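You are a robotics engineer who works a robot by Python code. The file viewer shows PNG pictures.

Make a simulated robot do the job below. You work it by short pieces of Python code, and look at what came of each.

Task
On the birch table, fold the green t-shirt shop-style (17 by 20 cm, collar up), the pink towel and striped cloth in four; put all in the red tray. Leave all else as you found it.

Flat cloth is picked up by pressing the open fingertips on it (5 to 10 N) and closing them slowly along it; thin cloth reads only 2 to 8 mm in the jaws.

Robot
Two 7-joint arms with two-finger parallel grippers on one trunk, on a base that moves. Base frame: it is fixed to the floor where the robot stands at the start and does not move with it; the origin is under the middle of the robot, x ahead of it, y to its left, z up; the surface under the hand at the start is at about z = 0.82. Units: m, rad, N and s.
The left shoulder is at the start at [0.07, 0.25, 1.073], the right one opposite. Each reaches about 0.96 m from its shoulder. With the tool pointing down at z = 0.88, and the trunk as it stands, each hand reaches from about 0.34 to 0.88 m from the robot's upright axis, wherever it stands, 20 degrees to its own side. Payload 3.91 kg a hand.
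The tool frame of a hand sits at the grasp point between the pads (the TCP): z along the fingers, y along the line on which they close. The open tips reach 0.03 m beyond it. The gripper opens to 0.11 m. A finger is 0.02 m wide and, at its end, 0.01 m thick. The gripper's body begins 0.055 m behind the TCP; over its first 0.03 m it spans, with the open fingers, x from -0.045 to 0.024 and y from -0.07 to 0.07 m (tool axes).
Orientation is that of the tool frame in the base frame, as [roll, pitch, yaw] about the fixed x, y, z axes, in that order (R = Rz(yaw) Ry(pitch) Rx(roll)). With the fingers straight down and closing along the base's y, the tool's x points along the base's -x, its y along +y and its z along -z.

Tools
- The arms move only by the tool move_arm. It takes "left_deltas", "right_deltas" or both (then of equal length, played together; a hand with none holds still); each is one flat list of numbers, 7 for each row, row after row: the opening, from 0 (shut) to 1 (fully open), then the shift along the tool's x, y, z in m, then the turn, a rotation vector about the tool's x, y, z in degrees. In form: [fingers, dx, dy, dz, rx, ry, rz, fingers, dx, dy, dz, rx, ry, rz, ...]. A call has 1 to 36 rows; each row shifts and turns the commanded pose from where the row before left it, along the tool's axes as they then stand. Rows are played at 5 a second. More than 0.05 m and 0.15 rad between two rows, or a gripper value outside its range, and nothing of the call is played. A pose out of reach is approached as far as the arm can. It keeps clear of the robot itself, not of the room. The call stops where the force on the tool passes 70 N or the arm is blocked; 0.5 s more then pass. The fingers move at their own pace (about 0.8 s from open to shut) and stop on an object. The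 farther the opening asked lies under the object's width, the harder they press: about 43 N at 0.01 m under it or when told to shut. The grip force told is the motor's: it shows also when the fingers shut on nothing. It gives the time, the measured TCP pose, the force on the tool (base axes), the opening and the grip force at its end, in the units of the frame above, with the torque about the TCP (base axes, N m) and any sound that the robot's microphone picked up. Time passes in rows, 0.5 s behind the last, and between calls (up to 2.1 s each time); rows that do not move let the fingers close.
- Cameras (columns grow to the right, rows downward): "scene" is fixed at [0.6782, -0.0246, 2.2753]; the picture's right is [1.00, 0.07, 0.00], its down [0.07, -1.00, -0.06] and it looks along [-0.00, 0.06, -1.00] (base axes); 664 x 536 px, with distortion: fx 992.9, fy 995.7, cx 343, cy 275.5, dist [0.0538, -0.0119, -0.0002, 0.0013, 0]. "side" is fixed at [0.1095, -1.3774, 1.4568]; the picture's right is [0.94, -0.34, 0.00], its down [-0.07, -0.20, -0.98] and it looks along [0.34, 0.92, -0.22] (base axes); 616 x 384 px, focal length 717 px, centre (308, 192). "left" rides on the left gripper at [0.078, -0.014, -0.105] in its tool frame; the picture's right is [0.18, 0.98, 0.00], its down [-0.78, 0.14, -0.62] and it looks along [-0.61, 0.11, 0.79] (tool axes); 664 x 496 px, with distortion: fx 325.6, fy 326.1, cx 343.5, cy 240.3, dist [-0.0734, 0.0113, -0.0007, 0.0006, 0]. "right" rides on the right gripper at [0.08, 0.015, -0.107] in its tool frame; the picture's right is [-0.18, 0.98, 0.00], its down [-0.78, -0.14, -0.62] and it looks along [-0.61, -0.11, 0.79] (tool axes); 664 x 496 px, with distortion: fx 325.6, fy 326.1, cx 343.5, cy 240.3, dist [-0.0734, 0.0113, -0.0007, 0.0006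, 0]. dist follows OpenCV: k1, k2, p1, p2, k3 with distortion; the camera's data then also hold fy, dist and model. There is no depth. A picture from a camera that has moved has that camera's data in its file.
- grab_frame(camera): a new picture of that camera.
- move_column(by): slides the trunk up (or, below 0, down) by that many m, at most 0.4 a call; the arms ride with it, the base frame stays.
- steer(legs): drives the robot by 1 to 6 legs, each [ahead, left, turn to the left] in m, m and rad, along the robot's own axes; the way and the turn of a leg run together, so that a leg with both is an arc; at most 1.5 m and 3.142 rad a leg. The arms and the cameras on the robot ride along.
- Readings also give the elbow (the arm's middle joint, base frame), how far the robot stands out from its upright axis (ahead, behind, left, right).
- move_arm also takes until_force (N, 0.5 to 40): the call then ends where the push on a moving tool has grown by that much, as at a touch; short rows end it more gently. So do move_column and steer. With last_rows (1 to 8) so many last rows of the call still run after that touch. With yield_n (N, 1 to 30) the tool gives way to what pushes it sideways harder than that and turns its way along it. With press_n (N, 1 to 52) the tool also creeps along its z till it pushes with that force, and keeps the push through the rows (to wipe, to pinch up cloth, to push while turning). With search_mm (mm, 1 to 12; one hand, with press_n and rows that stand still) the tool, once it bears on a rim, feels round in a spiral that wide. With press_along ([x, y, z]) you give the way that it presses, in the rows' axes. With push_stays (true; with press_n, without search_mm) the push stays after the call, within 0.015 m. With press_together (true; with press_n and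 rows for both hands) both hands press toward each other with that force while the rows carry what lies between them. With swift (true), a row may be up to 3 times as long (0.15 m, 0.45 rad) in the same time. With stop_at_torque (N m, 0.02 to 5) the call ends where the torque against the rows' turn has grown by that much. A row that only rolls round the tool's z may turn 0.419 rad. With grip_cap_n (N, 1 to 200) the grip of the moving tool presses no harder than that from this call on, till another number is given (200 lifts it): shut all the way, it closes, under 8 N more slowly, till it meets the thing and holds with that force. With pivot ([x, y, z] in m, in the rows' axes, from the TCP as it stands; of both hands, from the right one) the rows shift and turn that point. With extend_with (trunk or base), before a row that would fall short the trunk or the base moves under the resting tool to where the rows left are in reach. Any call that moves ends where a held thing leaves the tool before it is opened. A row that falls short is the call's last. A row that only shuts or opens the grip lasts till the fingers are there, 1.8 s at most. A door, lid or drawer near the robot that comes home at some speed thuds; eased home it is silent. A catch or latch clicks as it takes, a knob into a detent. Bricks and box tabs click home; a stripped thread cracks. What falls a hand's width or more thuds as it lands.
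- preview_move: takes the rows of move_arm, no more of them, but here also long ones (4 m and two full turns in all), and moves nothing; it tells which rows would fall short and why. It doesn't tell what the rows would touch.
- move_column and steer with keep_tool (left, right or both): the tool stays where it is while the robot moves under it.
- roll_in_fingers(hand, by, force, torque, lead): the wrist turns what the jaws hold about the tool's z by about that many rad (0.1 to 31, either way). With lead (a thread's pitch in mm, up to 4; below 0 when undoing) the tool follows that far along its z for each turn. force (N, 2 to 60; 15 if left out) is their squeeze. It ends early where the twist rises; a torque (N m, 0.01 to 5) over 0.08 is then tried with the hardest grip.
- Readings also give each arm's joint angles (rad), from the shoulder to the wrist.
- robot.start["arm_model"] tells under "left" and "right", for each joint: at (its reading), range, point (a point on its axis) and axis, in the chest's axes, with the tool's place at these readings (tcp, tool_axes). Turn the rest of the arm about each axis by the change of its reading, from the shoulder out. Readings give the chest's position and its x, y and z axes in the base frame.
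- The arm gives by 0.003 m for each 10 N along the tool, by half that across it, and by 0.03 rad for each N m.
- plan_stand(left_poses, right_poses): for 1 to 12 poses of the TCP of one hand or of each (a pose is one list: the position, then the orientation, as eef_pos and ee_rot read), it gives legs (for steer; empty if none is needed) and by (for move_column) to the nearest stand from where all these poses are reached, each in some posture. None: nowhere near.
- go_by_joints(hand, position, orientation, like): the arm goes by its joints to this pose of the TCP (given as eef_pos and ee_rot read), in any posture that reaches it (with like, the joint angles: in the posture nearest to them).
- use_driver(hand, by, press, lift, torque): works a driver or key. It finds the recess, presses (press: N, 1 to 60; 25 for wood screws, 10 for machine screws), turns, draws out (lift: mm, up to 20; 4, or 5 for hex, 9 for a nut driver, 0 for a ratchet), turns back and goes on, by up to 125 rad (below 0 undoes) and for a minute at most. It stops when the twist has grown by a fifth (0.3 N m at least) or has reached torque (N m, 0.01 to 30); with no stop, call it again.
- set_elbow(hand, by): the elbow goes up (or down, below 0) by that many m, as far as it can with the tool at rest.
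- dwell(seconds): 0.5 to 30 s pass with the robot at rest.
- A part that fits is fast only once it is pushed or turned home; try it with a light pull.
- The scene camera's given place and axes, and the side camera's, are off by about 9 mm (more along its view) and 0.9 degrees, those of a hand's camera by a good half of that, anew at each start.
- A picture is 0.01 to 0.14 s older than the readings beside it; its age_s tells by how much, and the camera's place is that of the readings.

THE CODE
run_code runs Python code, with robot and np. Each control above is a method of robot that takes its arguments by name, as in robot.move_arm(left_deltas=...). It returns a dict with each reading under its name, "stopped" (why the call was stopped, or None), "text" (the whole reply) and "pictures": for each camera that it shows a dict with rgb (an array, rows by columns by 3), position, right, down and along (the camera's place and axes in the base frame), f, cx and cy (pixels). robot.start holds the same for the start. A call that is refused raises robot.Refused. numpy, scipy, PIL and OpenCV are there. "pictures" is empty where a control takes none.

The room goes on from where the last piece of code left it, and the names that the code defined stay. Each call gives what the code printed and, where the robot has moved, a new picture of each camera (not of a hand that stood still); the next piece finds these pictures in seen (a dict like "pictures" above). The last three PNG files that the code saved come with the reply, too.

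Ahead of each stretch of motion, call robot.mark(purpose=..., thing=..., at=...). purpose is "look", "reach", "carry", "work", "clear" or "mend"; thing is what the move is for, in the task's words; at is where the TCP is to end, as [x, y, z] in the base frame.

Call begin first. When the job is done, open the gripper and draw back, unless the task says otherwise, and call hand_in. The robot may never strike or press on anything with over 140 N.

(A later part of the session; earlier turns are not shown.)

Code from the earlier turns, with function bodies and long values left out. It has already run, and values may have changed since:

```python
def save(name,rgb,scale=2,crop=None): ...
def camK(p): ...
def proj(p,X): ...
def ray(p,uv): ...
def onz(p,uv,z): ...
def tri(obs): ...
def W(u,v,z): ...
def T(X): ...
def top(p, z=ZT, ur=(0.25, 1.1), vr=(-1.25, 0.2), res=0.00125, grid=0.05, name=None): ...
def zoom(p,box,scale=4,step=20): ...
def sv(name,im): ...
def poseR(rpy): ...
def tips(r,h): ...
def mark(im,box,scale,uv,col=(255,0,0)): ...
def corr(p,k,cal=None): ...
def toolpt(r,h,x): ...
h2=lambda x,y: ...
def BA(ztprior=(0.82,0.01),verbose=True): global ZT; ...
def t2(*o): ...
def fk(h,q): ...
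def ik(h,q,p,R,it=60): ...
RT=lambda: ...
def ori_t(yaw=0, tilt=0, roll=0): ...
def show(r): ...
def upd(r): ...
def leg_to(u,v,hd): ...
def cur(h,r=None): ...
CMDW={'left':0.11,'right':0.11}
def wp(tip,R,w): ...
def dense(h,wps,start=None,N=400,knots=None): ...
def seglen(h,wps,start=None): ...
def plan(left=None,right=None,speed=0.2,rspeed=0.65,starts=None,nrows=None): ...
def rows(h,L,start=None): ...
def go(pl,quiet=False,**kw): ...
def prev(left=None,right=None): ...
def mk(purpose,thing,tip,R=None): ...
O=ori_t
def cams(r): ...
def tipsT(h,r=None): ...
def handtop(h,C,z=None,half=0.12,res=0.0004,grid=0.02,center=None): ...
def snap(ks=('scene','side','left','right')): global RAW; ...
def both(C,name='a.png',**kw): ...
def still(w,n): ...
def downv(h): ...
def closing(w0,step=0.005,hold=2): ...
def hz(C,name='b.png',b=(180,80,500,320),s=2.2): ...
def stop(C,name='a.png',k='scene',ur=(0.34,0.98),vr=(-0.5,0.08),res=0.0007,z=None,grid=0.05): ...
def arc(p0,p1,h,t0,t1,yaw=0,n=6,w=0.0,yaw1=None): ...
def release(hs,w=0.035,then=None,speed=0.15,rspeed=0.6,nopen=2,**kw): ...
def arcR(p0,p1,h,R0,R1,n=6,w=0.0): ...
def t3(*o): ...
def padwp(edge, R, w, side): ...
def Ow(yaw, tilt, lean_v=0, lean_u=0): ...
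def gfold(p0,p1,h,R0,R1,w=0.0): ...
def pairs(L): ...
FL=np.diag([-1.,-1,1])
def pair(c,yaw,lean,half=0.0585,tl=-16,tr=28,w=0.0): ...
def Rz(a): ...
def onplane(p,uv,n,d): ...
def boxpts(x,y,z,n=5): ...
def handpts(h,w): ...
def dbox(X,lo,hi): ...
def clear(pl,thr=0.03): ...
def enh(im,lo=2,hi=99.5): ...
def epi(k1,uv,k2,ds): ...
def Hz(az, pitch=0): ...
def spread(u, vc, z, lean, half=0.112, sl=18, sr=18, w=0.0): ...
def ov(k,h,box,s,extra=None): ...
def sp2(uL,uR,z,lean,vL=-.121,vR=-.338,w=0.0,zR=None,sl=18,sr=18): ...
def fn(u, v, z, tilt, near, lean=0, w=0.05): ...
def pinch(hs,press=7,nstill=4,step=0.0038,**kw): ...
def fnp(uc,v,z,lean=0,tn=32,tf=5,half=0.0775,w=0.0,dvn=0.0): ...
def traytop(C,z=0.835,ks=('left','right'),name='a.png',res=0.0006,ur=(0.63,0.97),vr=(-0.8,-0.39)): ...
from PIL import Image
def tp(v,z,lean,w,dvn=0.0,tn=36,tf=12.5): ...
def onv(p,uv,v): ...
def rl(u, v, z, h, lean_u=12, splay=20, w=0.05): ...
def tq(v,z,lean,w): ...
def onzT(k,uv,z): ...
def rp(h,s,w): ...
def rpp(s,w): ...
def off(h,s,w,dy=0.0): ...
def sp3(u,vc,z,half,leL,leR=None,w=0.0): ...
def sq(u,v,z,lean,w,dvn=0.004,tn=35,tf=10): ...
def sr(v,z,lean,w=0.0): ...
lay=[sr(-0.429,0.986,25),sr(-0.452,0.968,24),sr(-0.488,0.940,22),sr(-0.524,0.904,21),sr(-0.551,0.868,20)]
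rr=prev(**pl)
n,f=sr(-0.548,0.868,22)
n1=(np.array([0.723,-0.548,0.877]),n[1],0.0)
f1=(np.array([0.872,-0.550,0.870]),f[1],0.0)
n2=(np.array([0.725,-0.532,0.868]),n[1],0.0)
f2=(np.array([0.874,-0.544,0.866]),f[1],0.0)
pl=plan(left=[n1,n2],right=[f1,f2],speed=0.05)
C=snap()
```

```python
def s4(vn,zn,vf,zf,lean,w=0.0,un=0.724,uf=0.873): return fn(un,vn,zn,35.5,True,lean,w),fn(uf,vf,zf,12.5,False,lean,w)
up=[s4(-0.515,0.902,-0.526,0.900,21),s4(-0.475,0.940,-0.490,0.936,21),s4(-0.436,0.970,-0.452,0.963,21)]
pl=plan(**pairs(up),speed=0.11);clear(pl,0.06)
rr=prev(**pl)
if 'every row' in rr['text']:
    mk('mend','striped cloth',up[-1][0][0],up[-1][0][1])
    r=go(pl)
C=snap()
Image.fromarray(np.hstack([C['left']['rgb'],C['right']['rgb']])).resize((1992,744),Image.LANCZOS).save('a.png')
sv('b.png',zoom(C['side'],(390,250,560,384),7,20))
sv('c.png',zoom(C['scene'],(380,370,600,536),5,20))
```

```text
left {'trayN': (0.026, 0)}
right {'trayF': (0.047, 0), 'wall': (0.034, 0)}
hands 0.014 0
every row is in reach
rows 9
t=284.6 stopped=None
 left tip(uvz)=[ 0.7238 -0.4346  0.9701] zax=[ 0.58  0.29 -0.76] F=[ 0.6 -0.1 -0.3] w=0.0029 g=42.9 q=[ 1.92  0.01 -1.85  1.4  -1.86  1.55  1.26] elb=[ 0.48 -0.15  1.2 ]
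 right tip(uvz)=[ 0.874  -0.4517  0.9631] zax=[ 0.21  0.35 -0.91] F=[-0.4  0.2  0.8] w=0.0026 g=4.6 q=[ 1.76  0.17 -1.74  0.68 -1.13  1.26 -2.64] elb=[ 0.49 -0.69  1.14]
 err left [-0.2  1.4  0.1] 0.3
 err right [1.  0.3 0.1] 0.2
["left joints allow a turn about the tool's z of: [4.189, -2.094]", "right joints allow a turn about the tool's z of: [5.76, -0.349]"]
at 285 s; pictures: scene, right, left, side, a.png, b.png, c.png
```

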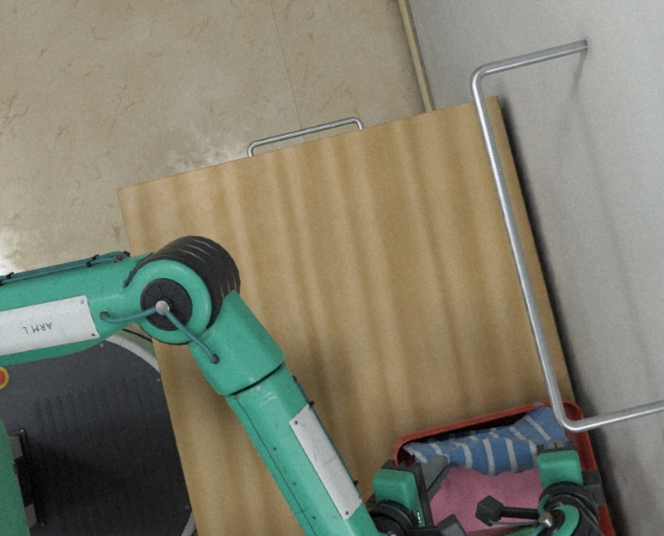

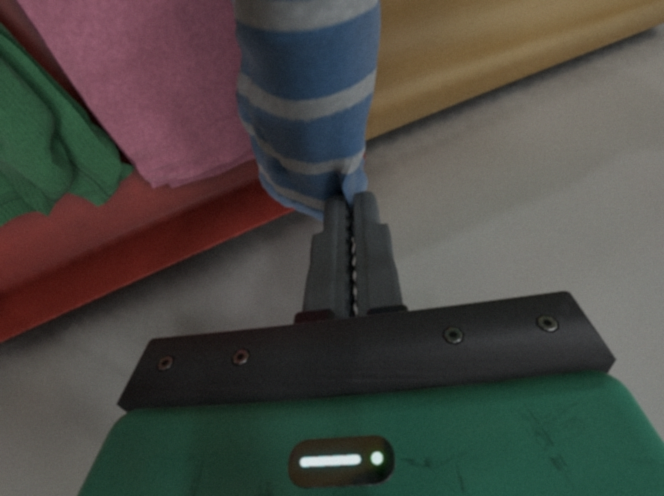

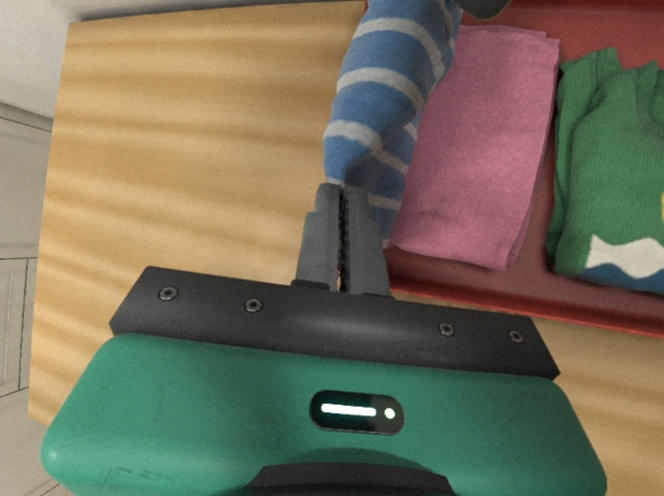

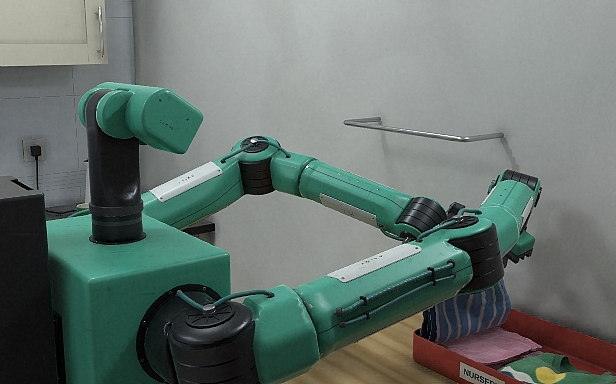

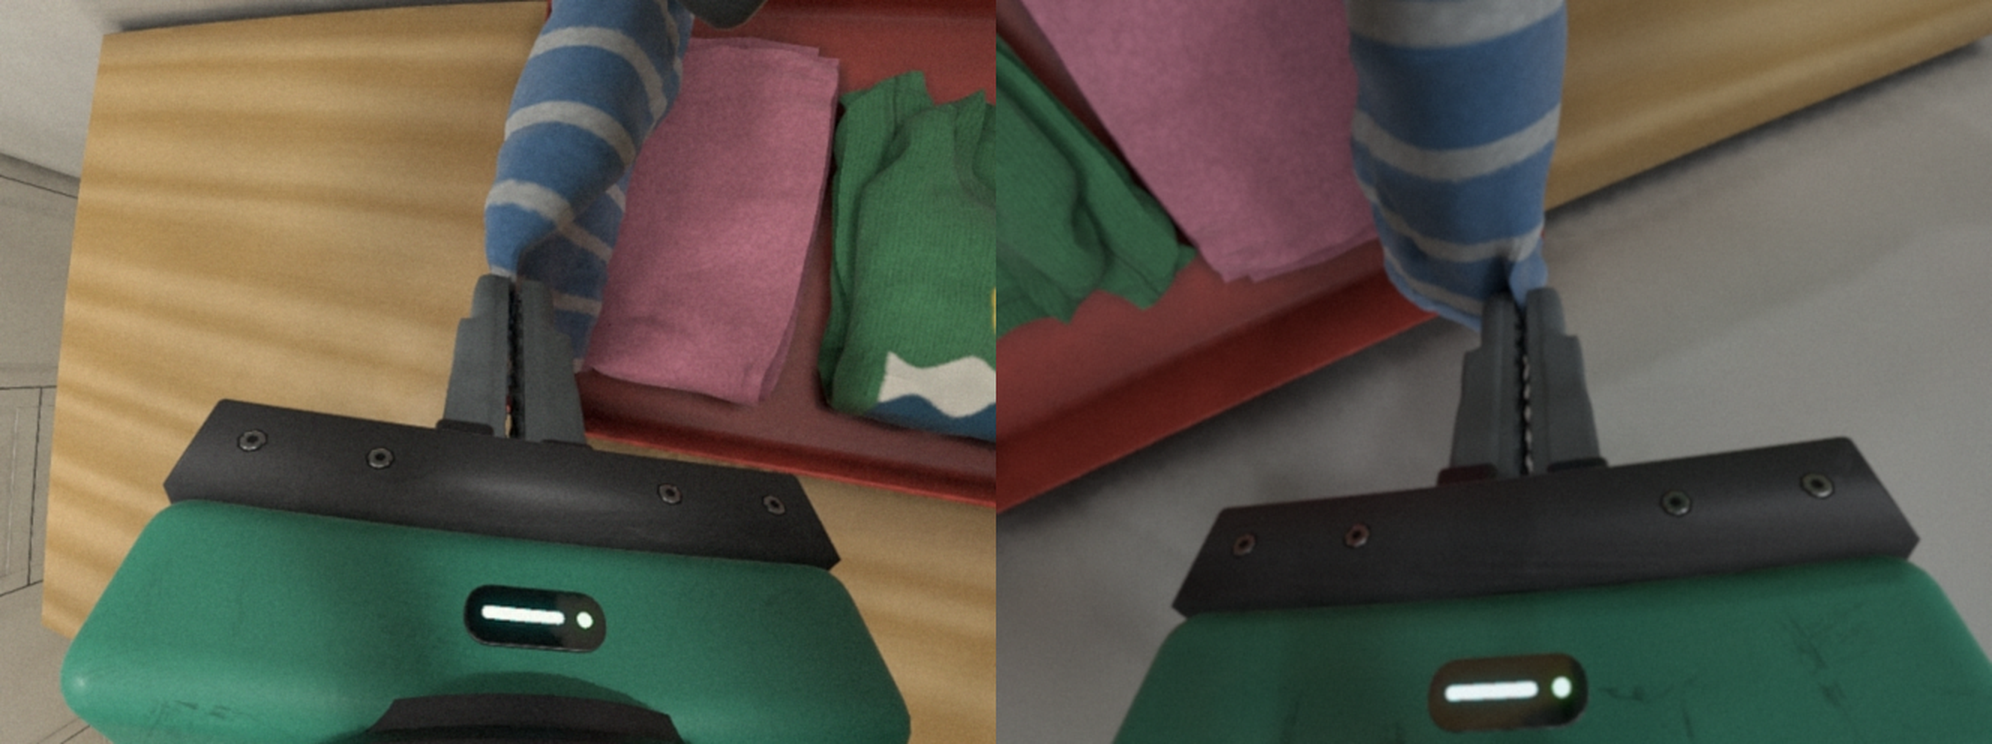

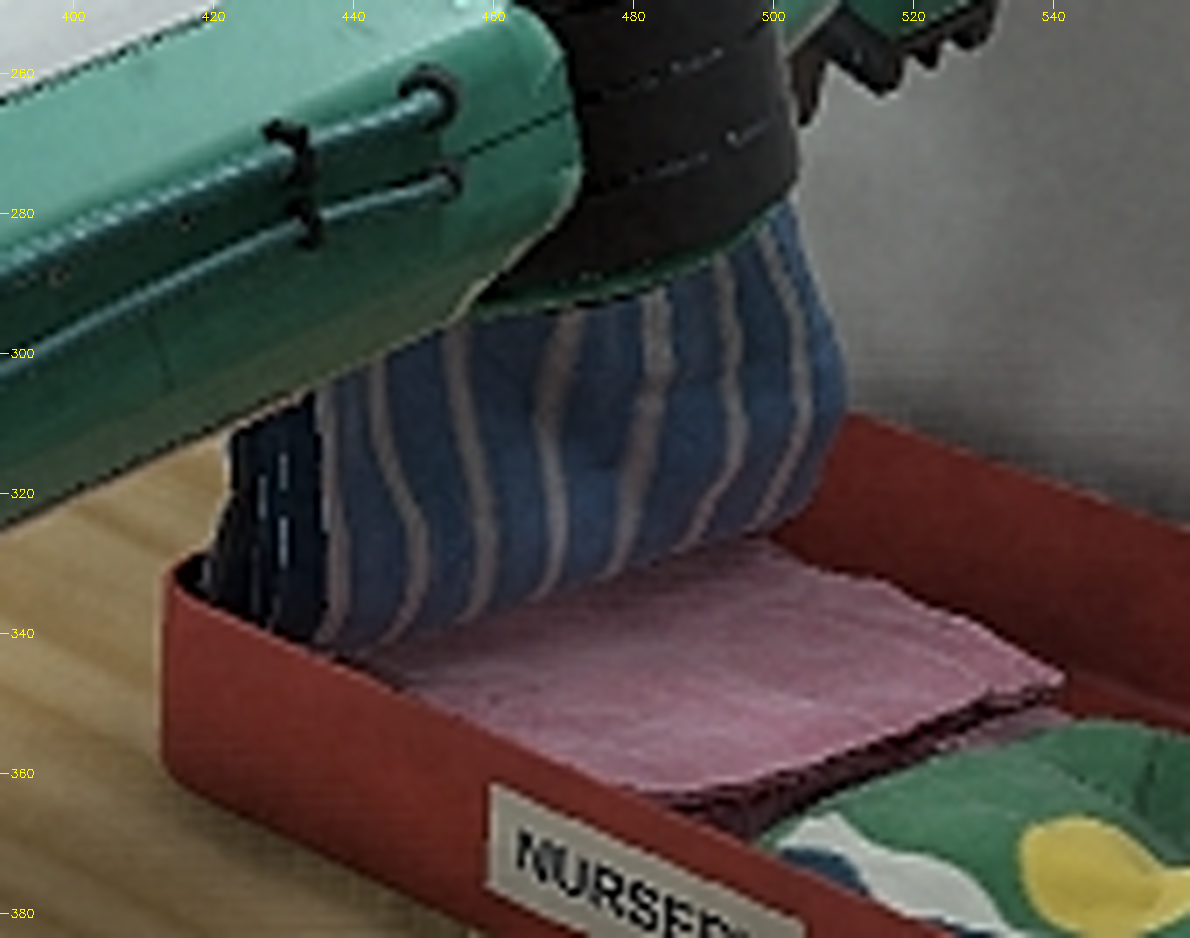

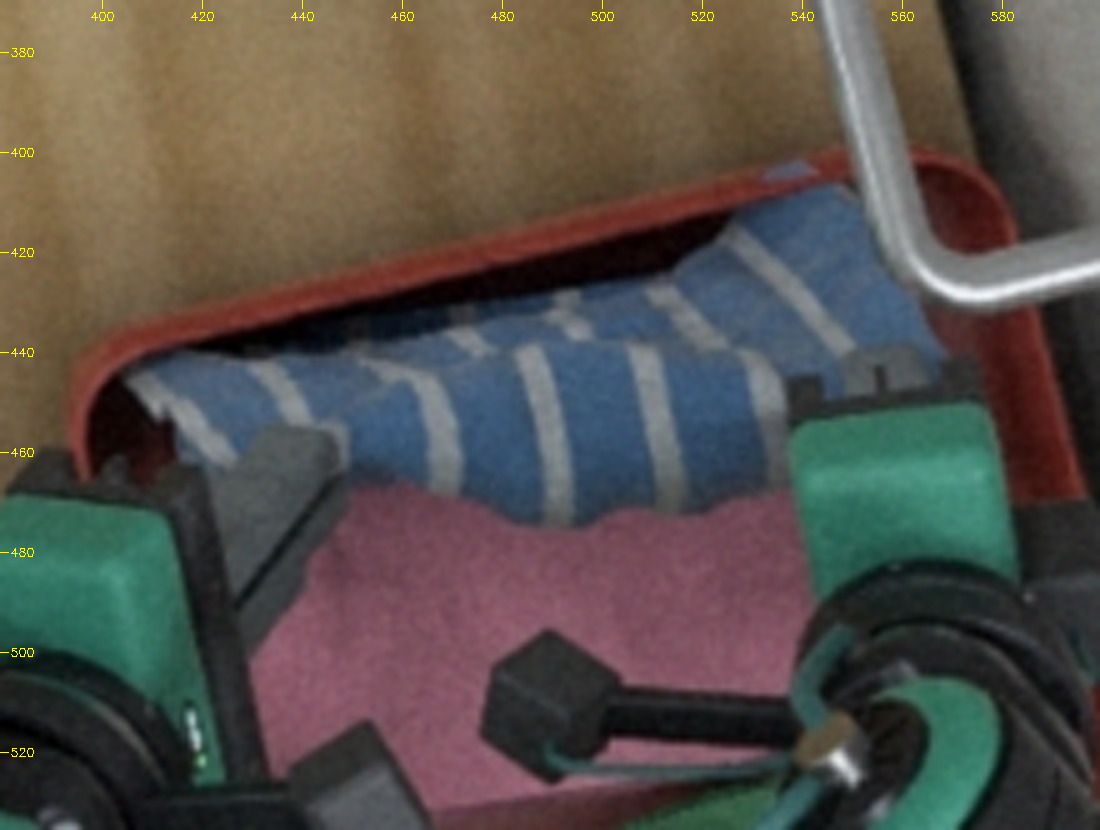

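```python
dn=[s4(-0.445,0.955,-0.464,0.953,21),s4(-0.474,0.932,-0.493,0.933,21),s4(-0.510,0.900,-0.527,0.902,21),s4(-0.540,0.869,-0.552,0.867,20)]
pl=plan(**pairs(dn),speed=0.10);clear(pl,0.04)
mk('mend','striped cloth',dn[-1][0][0],dn[-1][0][1])
r=go(pl)
C=snap()
Image.fromarray(np.hstack([C['left']['rgb'],C['right']['rgb']])).resize((1992,744),Image.LANCZOS).save('a.png')
stop(C,name='c.png',ur=(0.63,0.97),vr=(-0.65,-0.37),res=0.0004,z=0.858)
```

```text
left {'trayN': (0.022, 8)}
right {'wall': (0.034, 0)}
hands 0.01 3
rows 9
t=287.2 stopped=None
 left tip(uvz)=[ 0.7242 -0.5404  0.8689] zax=[ 0.58  0.28 -0.76] F=[0.2 0.3 0. ] w=0.0032 g=43.1 q=[ 1.74 -0.27 -1.92  1.09 -1.94  1.48  1.31] elb=[ 0.47 -0.26  1.13]
 right tip(uvz)=[ 0.8722 -0.5525  0.8667] zax=[ 0.22  0.33 -0.92] F=[-0.2 -0.2  0.6] w=0.0026 g=4.6 q=[ 1.64  0.37 -1.75  0.82 -1.19  1.15 -2.72] elb=[ 0.47 -0.76  1.1 ]
 err left [ 0.2 -0.4 -0.1] 0.2
 err right [-0.8 -0.5 -0.3] 0.6
["left joints allow a turn about the tool's z of: [4.189, -1.745]", "right joints allow a turn about the tool's z of: [5.934, -0.175]"]
at 287 s; pictures: scene, right, left, side, a.png, c.png
```

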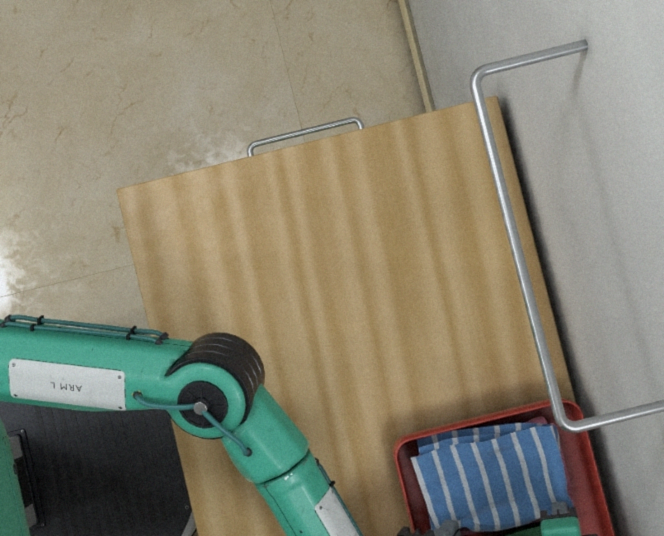

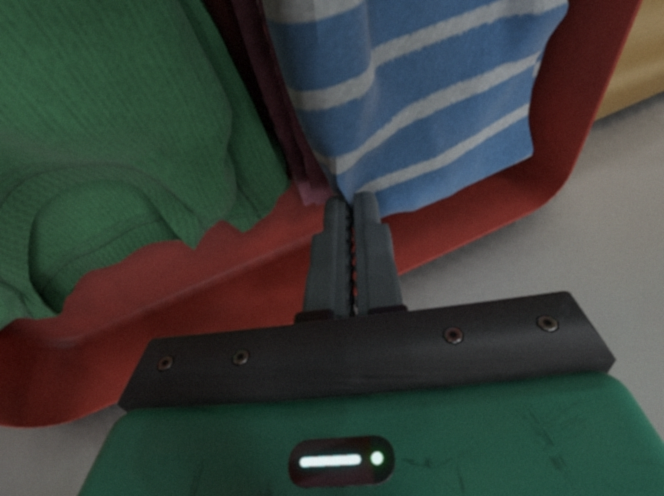

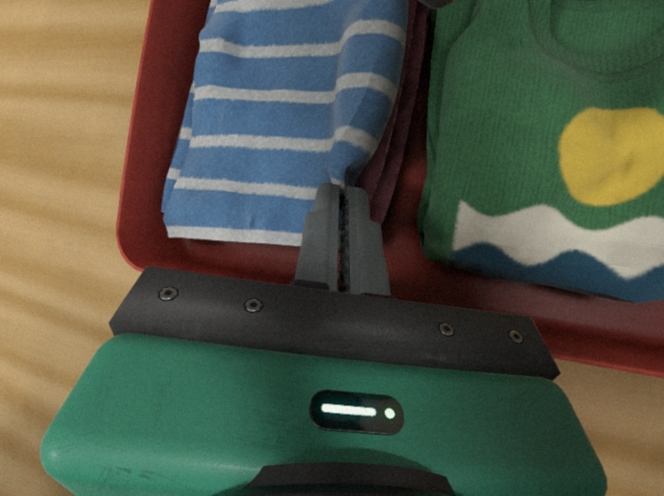

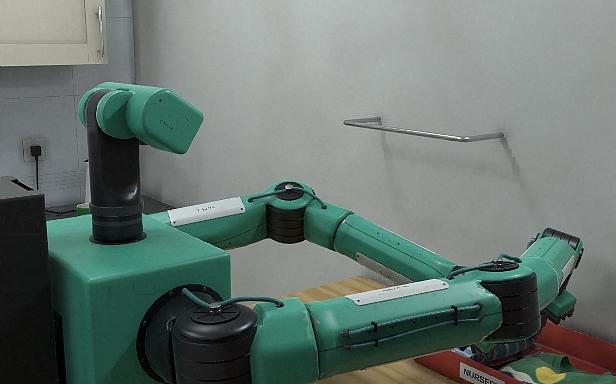

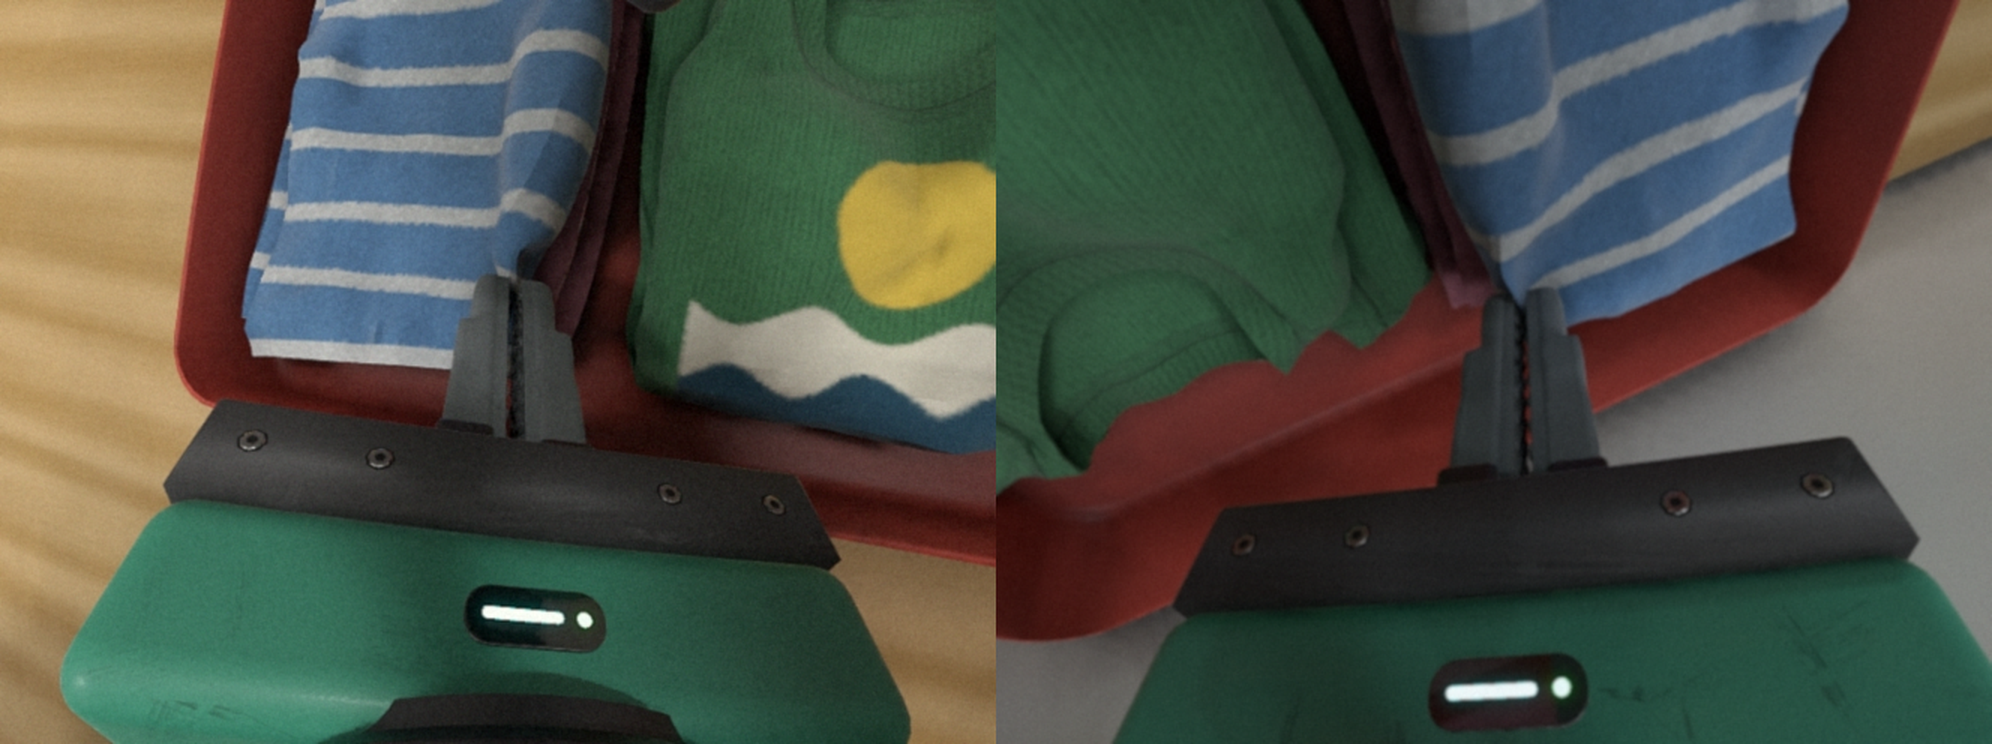

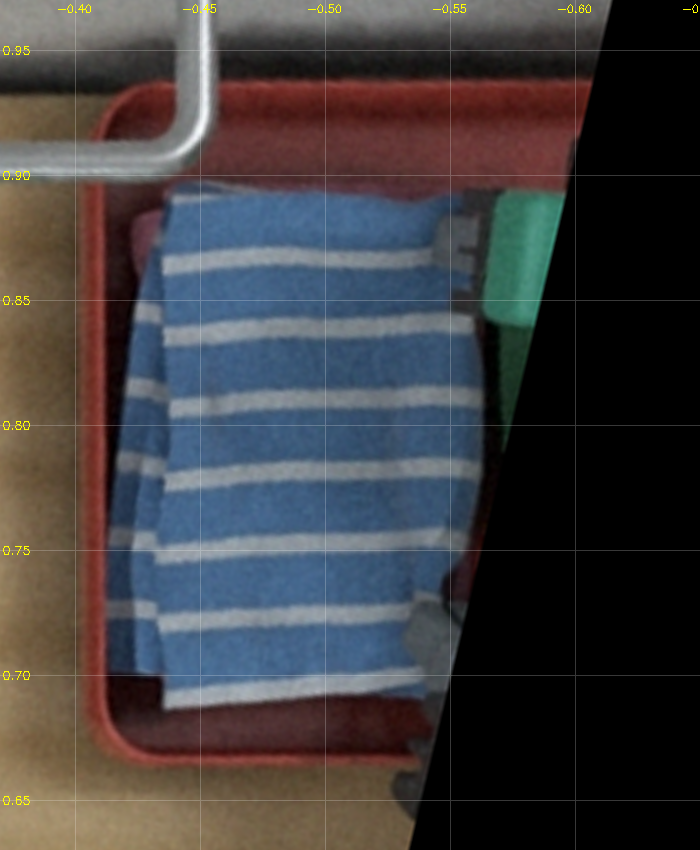

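```python
rel=[s4(-0.550,0.868,-0.561,0.866,15,0.02),s4(-0.560,0.882,-0.571,0.880,8,0.024),s4(-0.566,0.905,-0.578,0.903,2,0.03)]
pl1=plan(**pairs(rel),speed=0.055,rspeed=0.45);clear(pl1,0.03)
top_=(fn(0.700,-0.560,0.985,36,True,-8,0.05),fn(0.858,-0.60,0.99,10,False,-2,0.05))
st={h:pl1[h][-1][:2] for h in pl1}
sav=dict(CMDW);CMDW.update(left=0.03,right=0.03)
pl2=plan(**pairs([top_]),speed=0.16,starts=st);CMDW.update(sav);clear(pl2,0.04)
PL={h:pl1[h][:-1]+pl2[h] for h in pl1}
rr=prev(**PL)
if 'every row' in rr['text']:
    mk('clear','striped cloth',top_[1][0],top_[1][1])
    r=go(PL)
C=snap()
Image.fromarray(np.hstack([C['left']['rgb'],C['right']['rgb']])).resize((1992,744),Image.LANCZOS).save('a.png')
sv('b.png',zoom(C['side'],(420,260,616,384),6,20))
stop(C,name='c.png',ur=(0.63,0.97),vr=(-0.65,-0.37),res=0.0004,z=0.858)
```

```text
left {'trayN': (0.023, 0)}
right {}
hands 0.014 0
left {}
right {'wall': (0.036, 0)}
hands 0.016 1
every row is in reach
rows 11
t=290.0 stopped=None
 left tip(uvz)=[ 0.7001 -0.5598  0.9847] zax=[ 0.59 -0.11 -0.8 ] F=[ 0.1  0.4 -0.4] w=0.0512 g=0.1 q=[ 1.85 -0.04 -1.68  1.37 -1.9   1.31  1.55] elb=[ 0.48 -0.17  1.18]
 right tip(uvz)=[ 0.8585 -0.6     0.9899] zax=[ 0.17 -0.03 -0.99] F=[0.1 0.5 0.3] w=0.0483 g=0.1 q=[ 1.87  0.26 -1.91  0.72 -1.29  1.48 -2.73] elb=[ 0.47 -0.72  1.18]
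 err left [ 0.1  0.2 -0.3] 0.0
 err right [ 0.5  0.  -0.1] 0.4
["left joints allow a turn about the tool's z of: [4.538, -1.92]", "right joints allow a turn about the tool's z of: [5.76, -0.175]"]
at 290 s; pictures: scene, right, left, side, a.png, b.png, c.png
```

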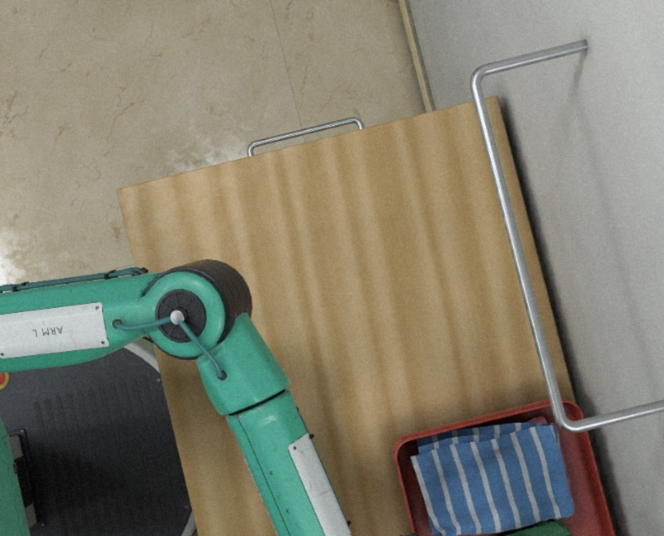

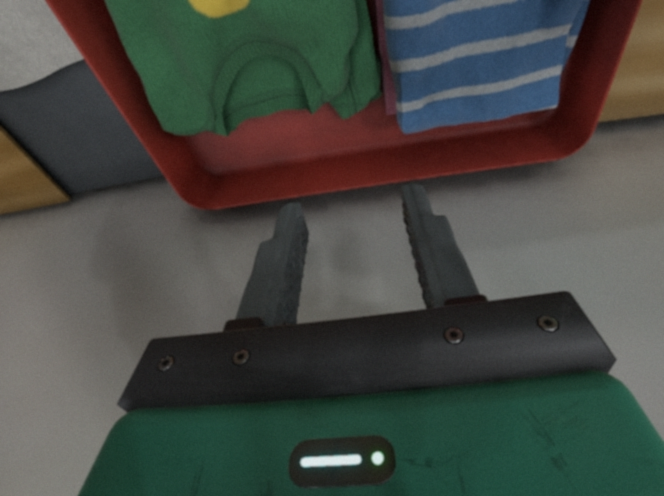

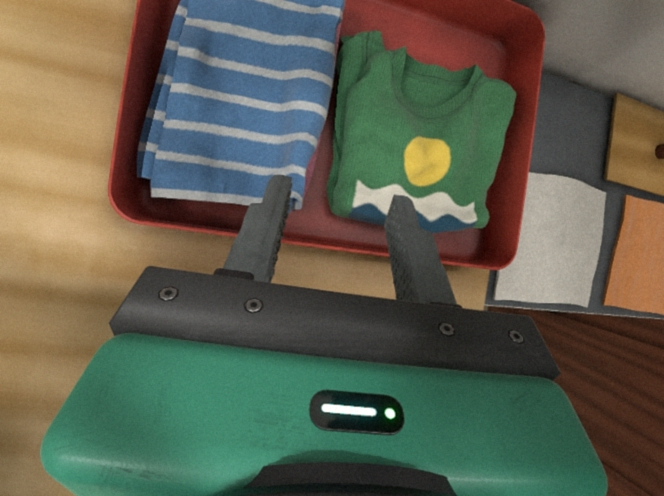

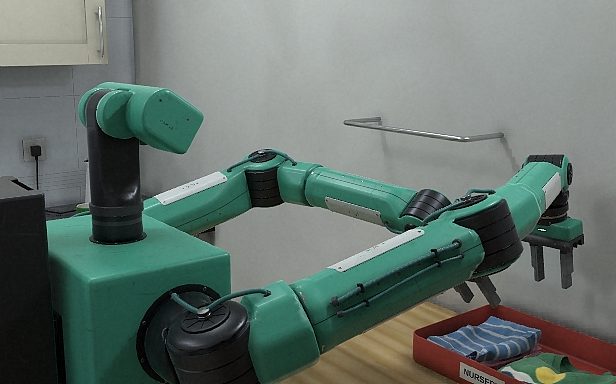

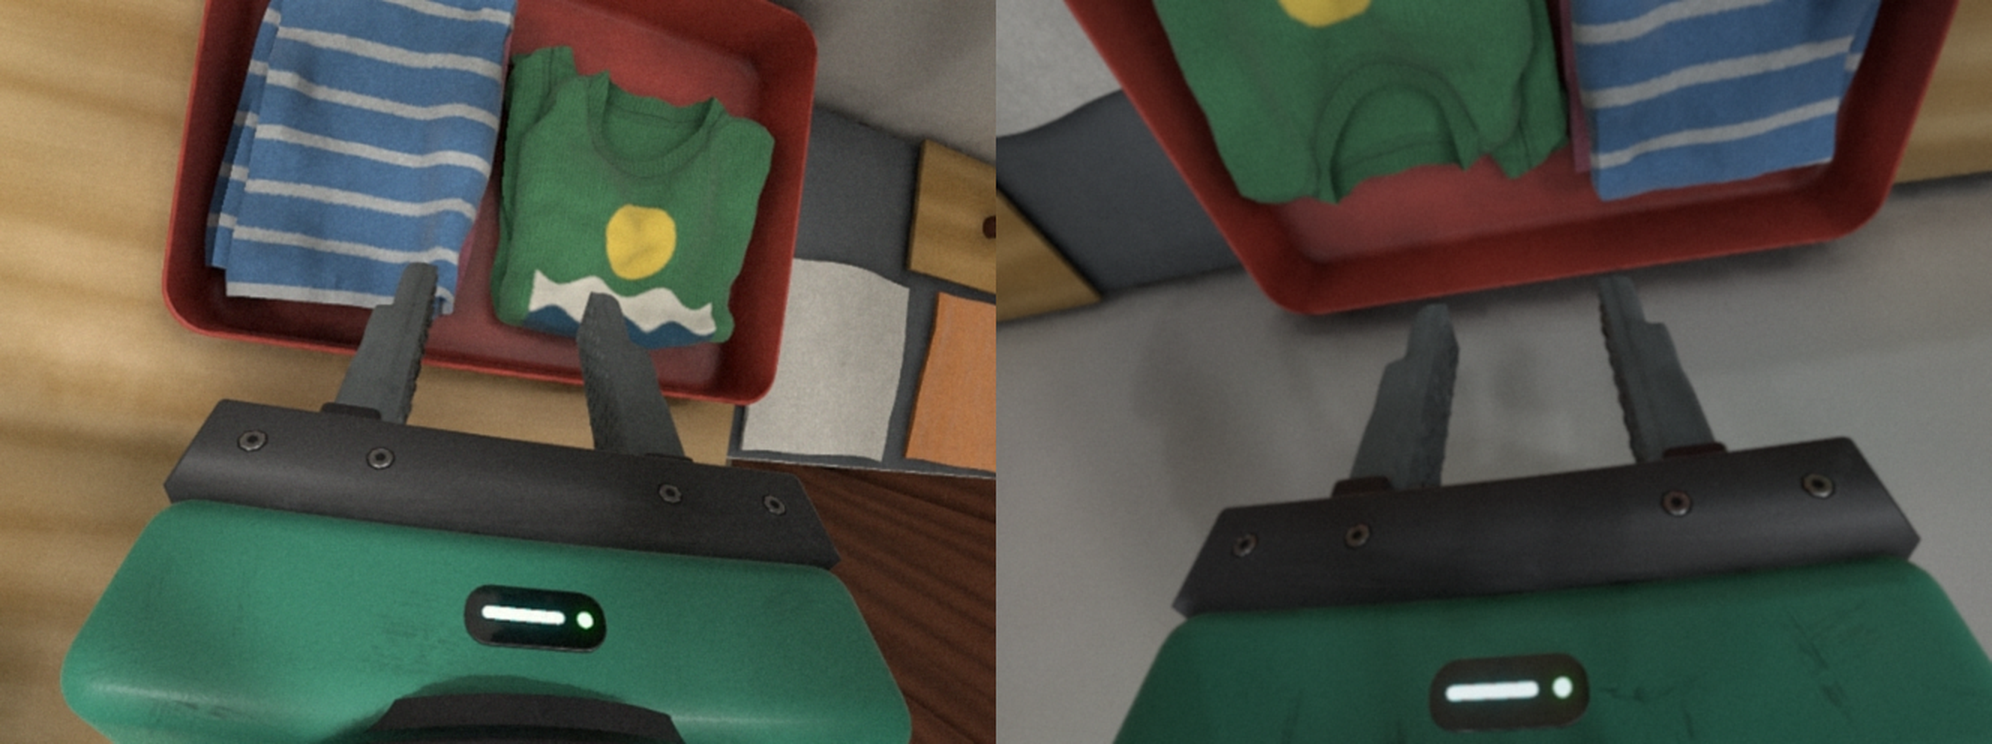

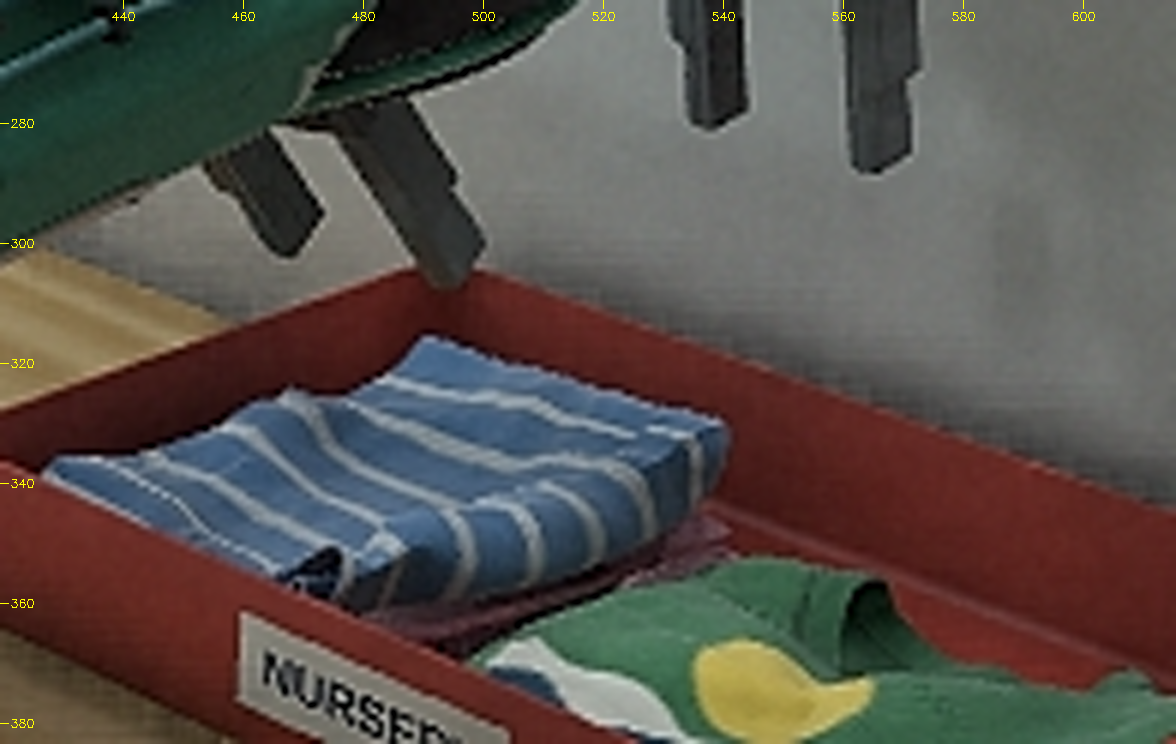

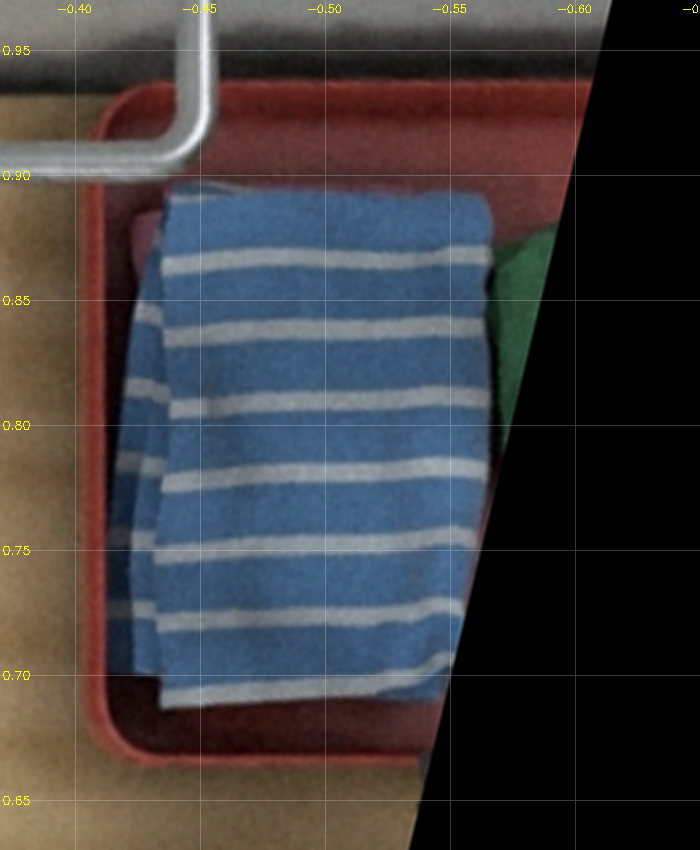

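```python
C=snap()
sv('a.png',enh(zoom(C['left'],(315,10,535,250),5,20)))
sv('b.png',enh(zoom(C['right'],(100,0,420,170),4,20)))
traytop(C,z=0.843,ks=('left','right'),name='c.png',res=0.0004,ur=(0.65,0.95),vr=(-0.80,-0.54))
print(np.round(cur('left')[0],3),np.round(cur('right')[0],3))
```

```text
[ 0.7   -0.56   0.985] [ 0.859 -0.6    0.99 ]
at 290 s; pictures: a.png, b.png, c.png
```

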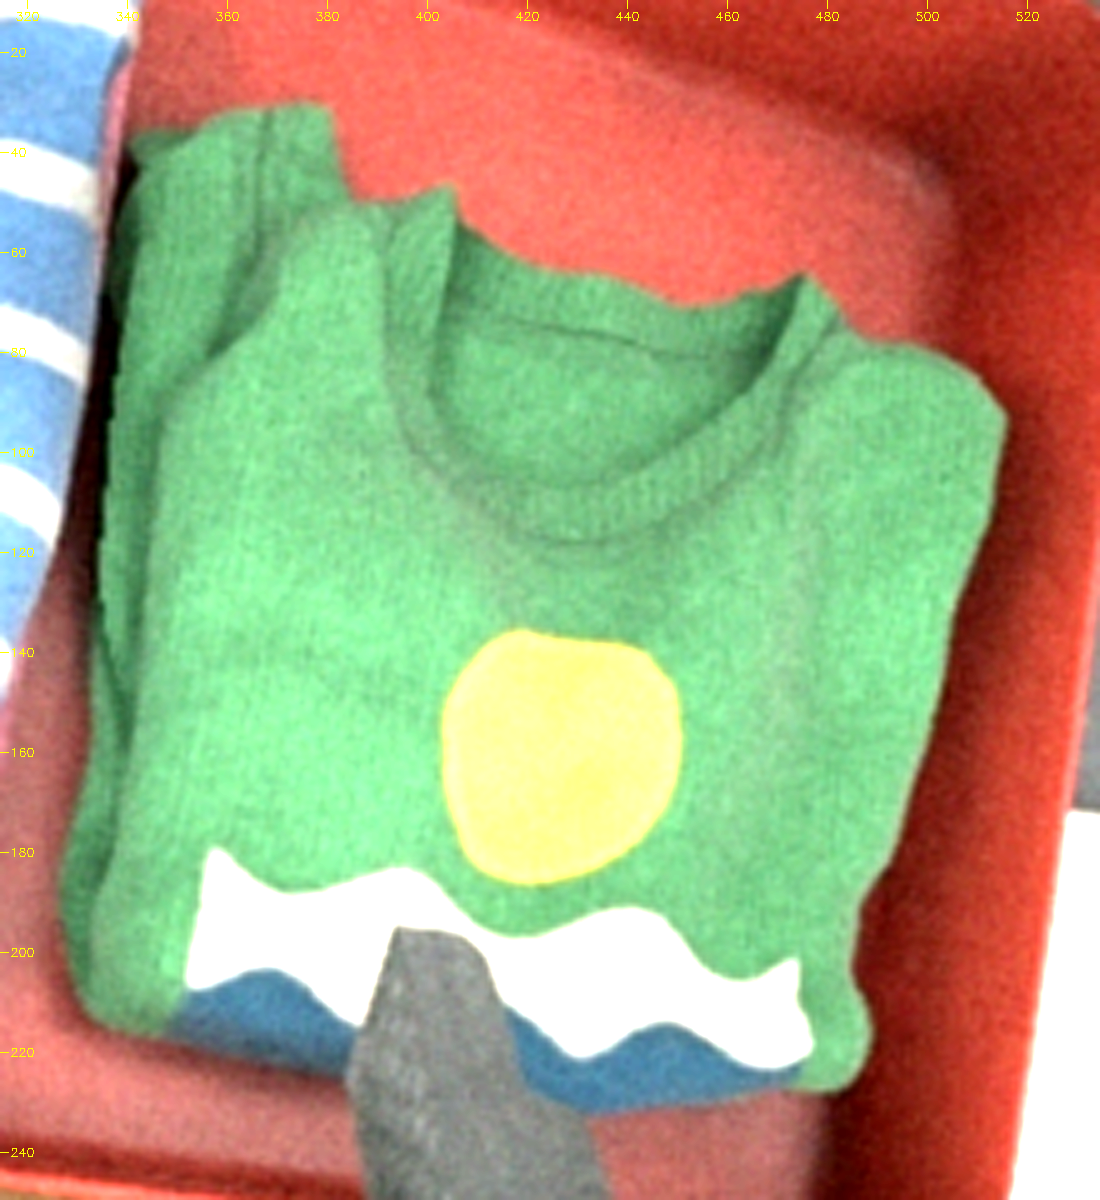

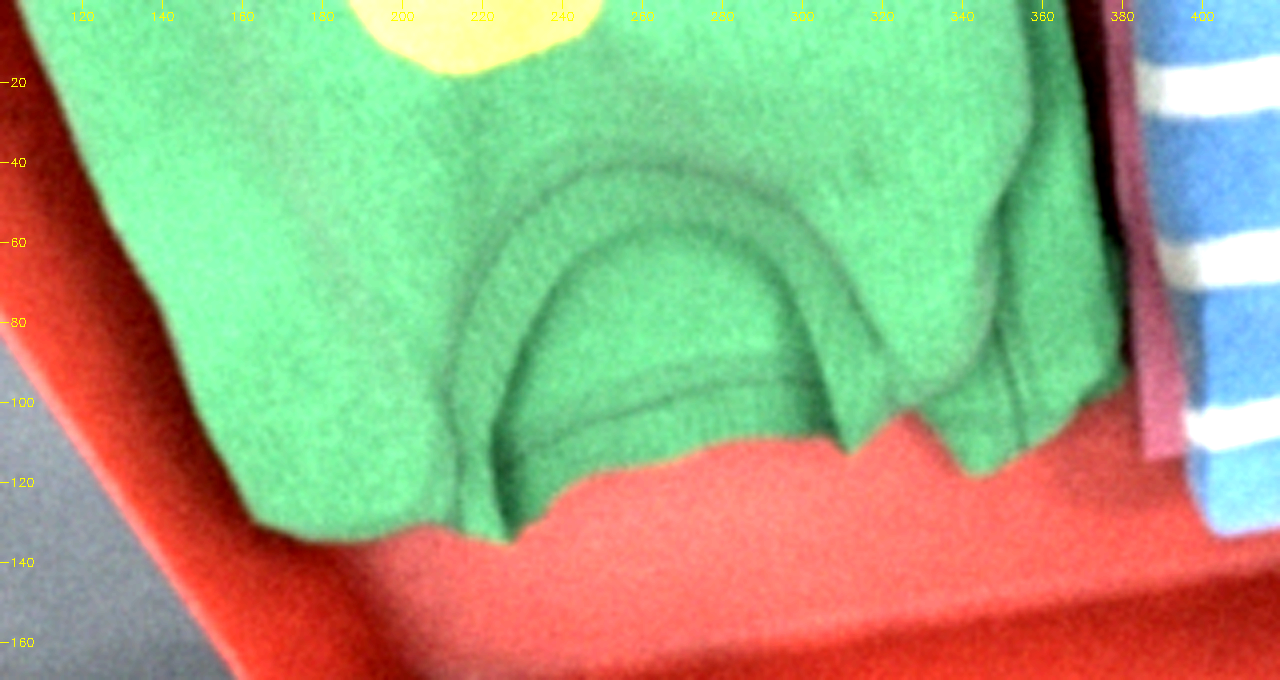

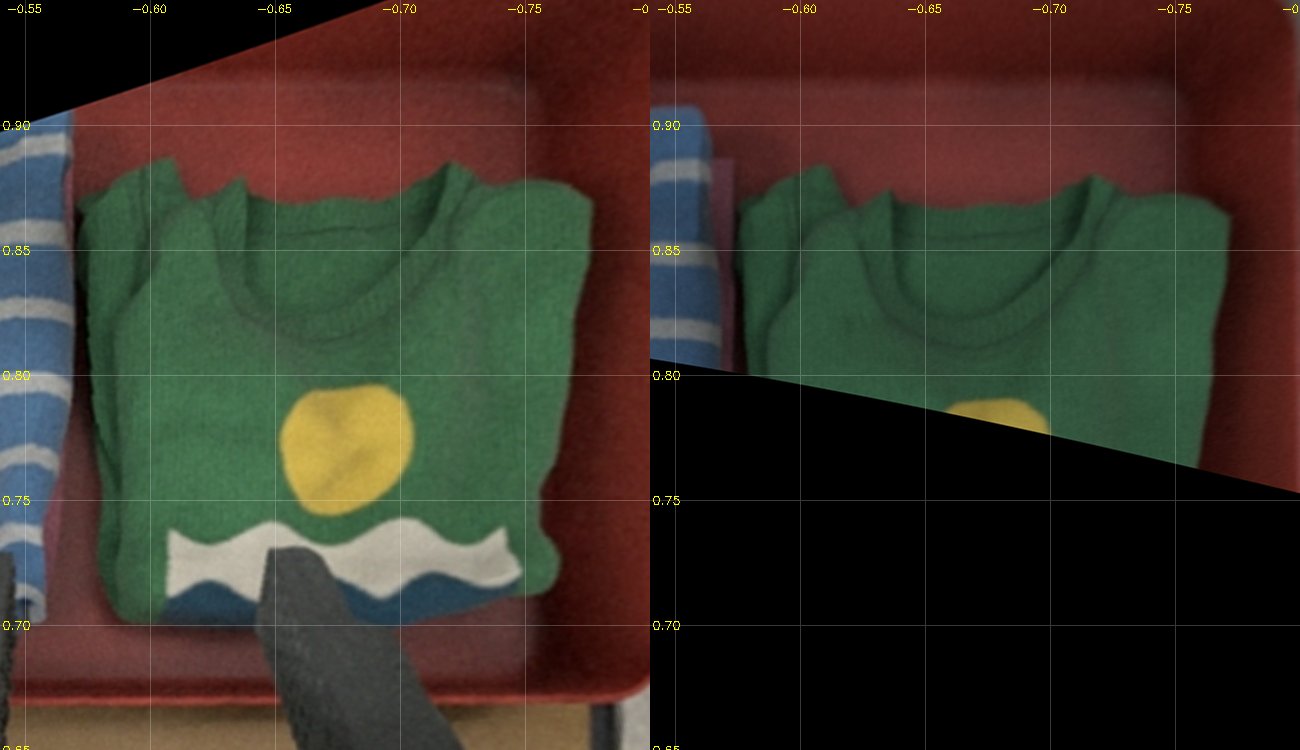

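```python
for nm,a,b in [('hem corner',(379,31),(344,119)),('collar L',(405,47),(312,113)),('collar R',(475,64),(227,135)),('shoulder R',(516,94),(163,129)),('far left',(341,38),(381,93)),('collar front',(428,118),(257,40)),('sun top',(440,138),(213,18))]:
    X,e=t3(('left',a),('right',b));print(nm,np.round(X,4),e)
for nm,a,b in [('white L',(357,179),(509.5,365.5)),('collar L',(405,47),(565,356))]:
    X,e=t3(('left',a),('side',b));print(nm,np.round(X,4),e)
for nm,uv in [('near L',(338,215)),('near mid',(435,232)),('near R',(482,228)),('left edge',(326,188)),('right bump',(489,215)),('right mid',(502,150)),('left mid',(334,125))]:
    print(nm,[np.round(onzT('left',uv,z),3) for z in(0.83,0.84,0.85,0.86)])
```

```text
hem corner [ 0.8866 -0.6087  0.8412] [0.0014 0.0014]
collar L [ 0.8676 -0.6314  0.8593] [0.0013 0.0013]
collar R [ 0.8672 -0.7022  0.8704] [0.0009 0.0009]
shoulder R [ 0.8476 -0.7473  0.8782] [0.0004 0.0004]
far left [ 0.8737 -0.574   0.8317] [0.0017 0.0017]
collar front [ 0.8004 -0.6523  0.8809] [0.0025 0.0025]
sun top [ 0.7873 -0.6764  0.8691] [0.0011 0.0011]
white L [ 0.7358 -0.603   0.8562] [0.001 0.001]
collar L [ 0.8729 -0.6327  0.8479] [0.0031 0.0031]
near L [array([ 0.702, -0.597,  0.83 ]), array([ 0.701, -0.595,  0.84 ]), array([ 0.701, -0.592,  0.85 ]), array([ 0.701, -0.59 ,  0.86 ])]
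near mid [array([ 0.701, -0.708,  0.83 ]), array([ 0.7  , -0.702,  0.84 ]), array([ 0.7  , -0.696,  0.85 ]), array([ 0.699, -0.69 ,  0.86 ])]
near R [array([ 0.714, -0.767,  0.83 ]), array([ 0.713, -0.759,  0.84 ]), array([ 0.712, -0.752,  0.85 ]), array([ 0.711, -0.744,  0.86 ])]
left edge [array([ 0.726, -0.581,  0.83 ]), array([ 0.725, -0.579,  0.84 ]), array([ 0.724, -0.577,  0.85 ]), array([ 0.723, -0.575,  0.86 ])]
right bump [array([ 0.73 , -0.774,  0.83 ]), array([ 0.729, -0.766,  0.84 ]), array([ 0.727, -0.758,  0.85 ]), array([ 0.726, -0.75 ,  0.86 ])]
right mid [array([ 0.807, -0.779,  0.83 ]), array([ 0.803, -0.771,  0.84 ]), array([ 0.799, -0.763,  0.85 ]), array([ 0.796, -0.755,  0.86 ])]
left mid [array([ 0.789, -0.58 ,  0.83 ]), array([ 0.786, -0.578,  0.84 ]), array([ 0.783, -0.576,  0.85 ]), array([ 0.779, -0.574,  0.86 ])]
at 290 s; pictures: none, as the robot has not moved
```

```python
L=[wp((0.635,-0.46,1.02),Ow(0,30,-6)@FL,0.08),wp((0.56,-0.28,1.05),Ow(0,18,0)@FL,0.11)]
Rr=[wp((0.80,-0.635,1.025),O(0,10),0.08),wp((0.62,-0.64,1.06),O(0,8),0.11)]
pl=plan(left=L,right=Rr,speed=0.22);clear(pl,0.06)
rr=prev(**pl)
if 'every row' in rr['text']:
    mk('clear','red tray',Rr[-1][0],Rr[-1][1])
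    r=go(pl)
C=snap()
sv('b.png',zoom(C['side'],(400,260,616,384),6,20))
stop(C,name='c.png',ur=(0.63,0.97),vr=(-0.65,-0.37),res=0.0004,z=0.858)
```

```text
left {}
right {'wall': (0.05, 0)}
hands 0.047 0
every row is in reach
rows 9
t=292.4 stopped=None
 left tip(uvz)=[ 0.5608 -0.2792  1.0504] zax=[ 0.31 -0.   -0.95] F=[ 0.2  0.  -0.1] w=0.1091 g=0.0 q=[ 2.    0.62 -1.54  1.98 -1.46  1.62  1.37] elb=[0.41 0.08 1.21]
 right tip(uvz)=[ 0.6194 -0.6396  1.0599] zax=[ 0.14  0.   -0.99] F=[-0.1  0.6  0.6] w=0.1085 g=0.1 q=[ 2.21  0.8  -1.89  1.73 -1.23  1.56 -2.28] elb=[ 0.33 -0.91  1.24]
 err left [0.8 0.8 0.4] 0.2
 err right [-0.6  0.4 -0.1] 0.4
["left joints allow a turn about the tool's z of: [4.363, -1.571]", "right joints allow a turn about the tool's z of: [5.411, -0.698]"]
at 292 s; pictures: scene, right, left, side, b.png, c.png
```

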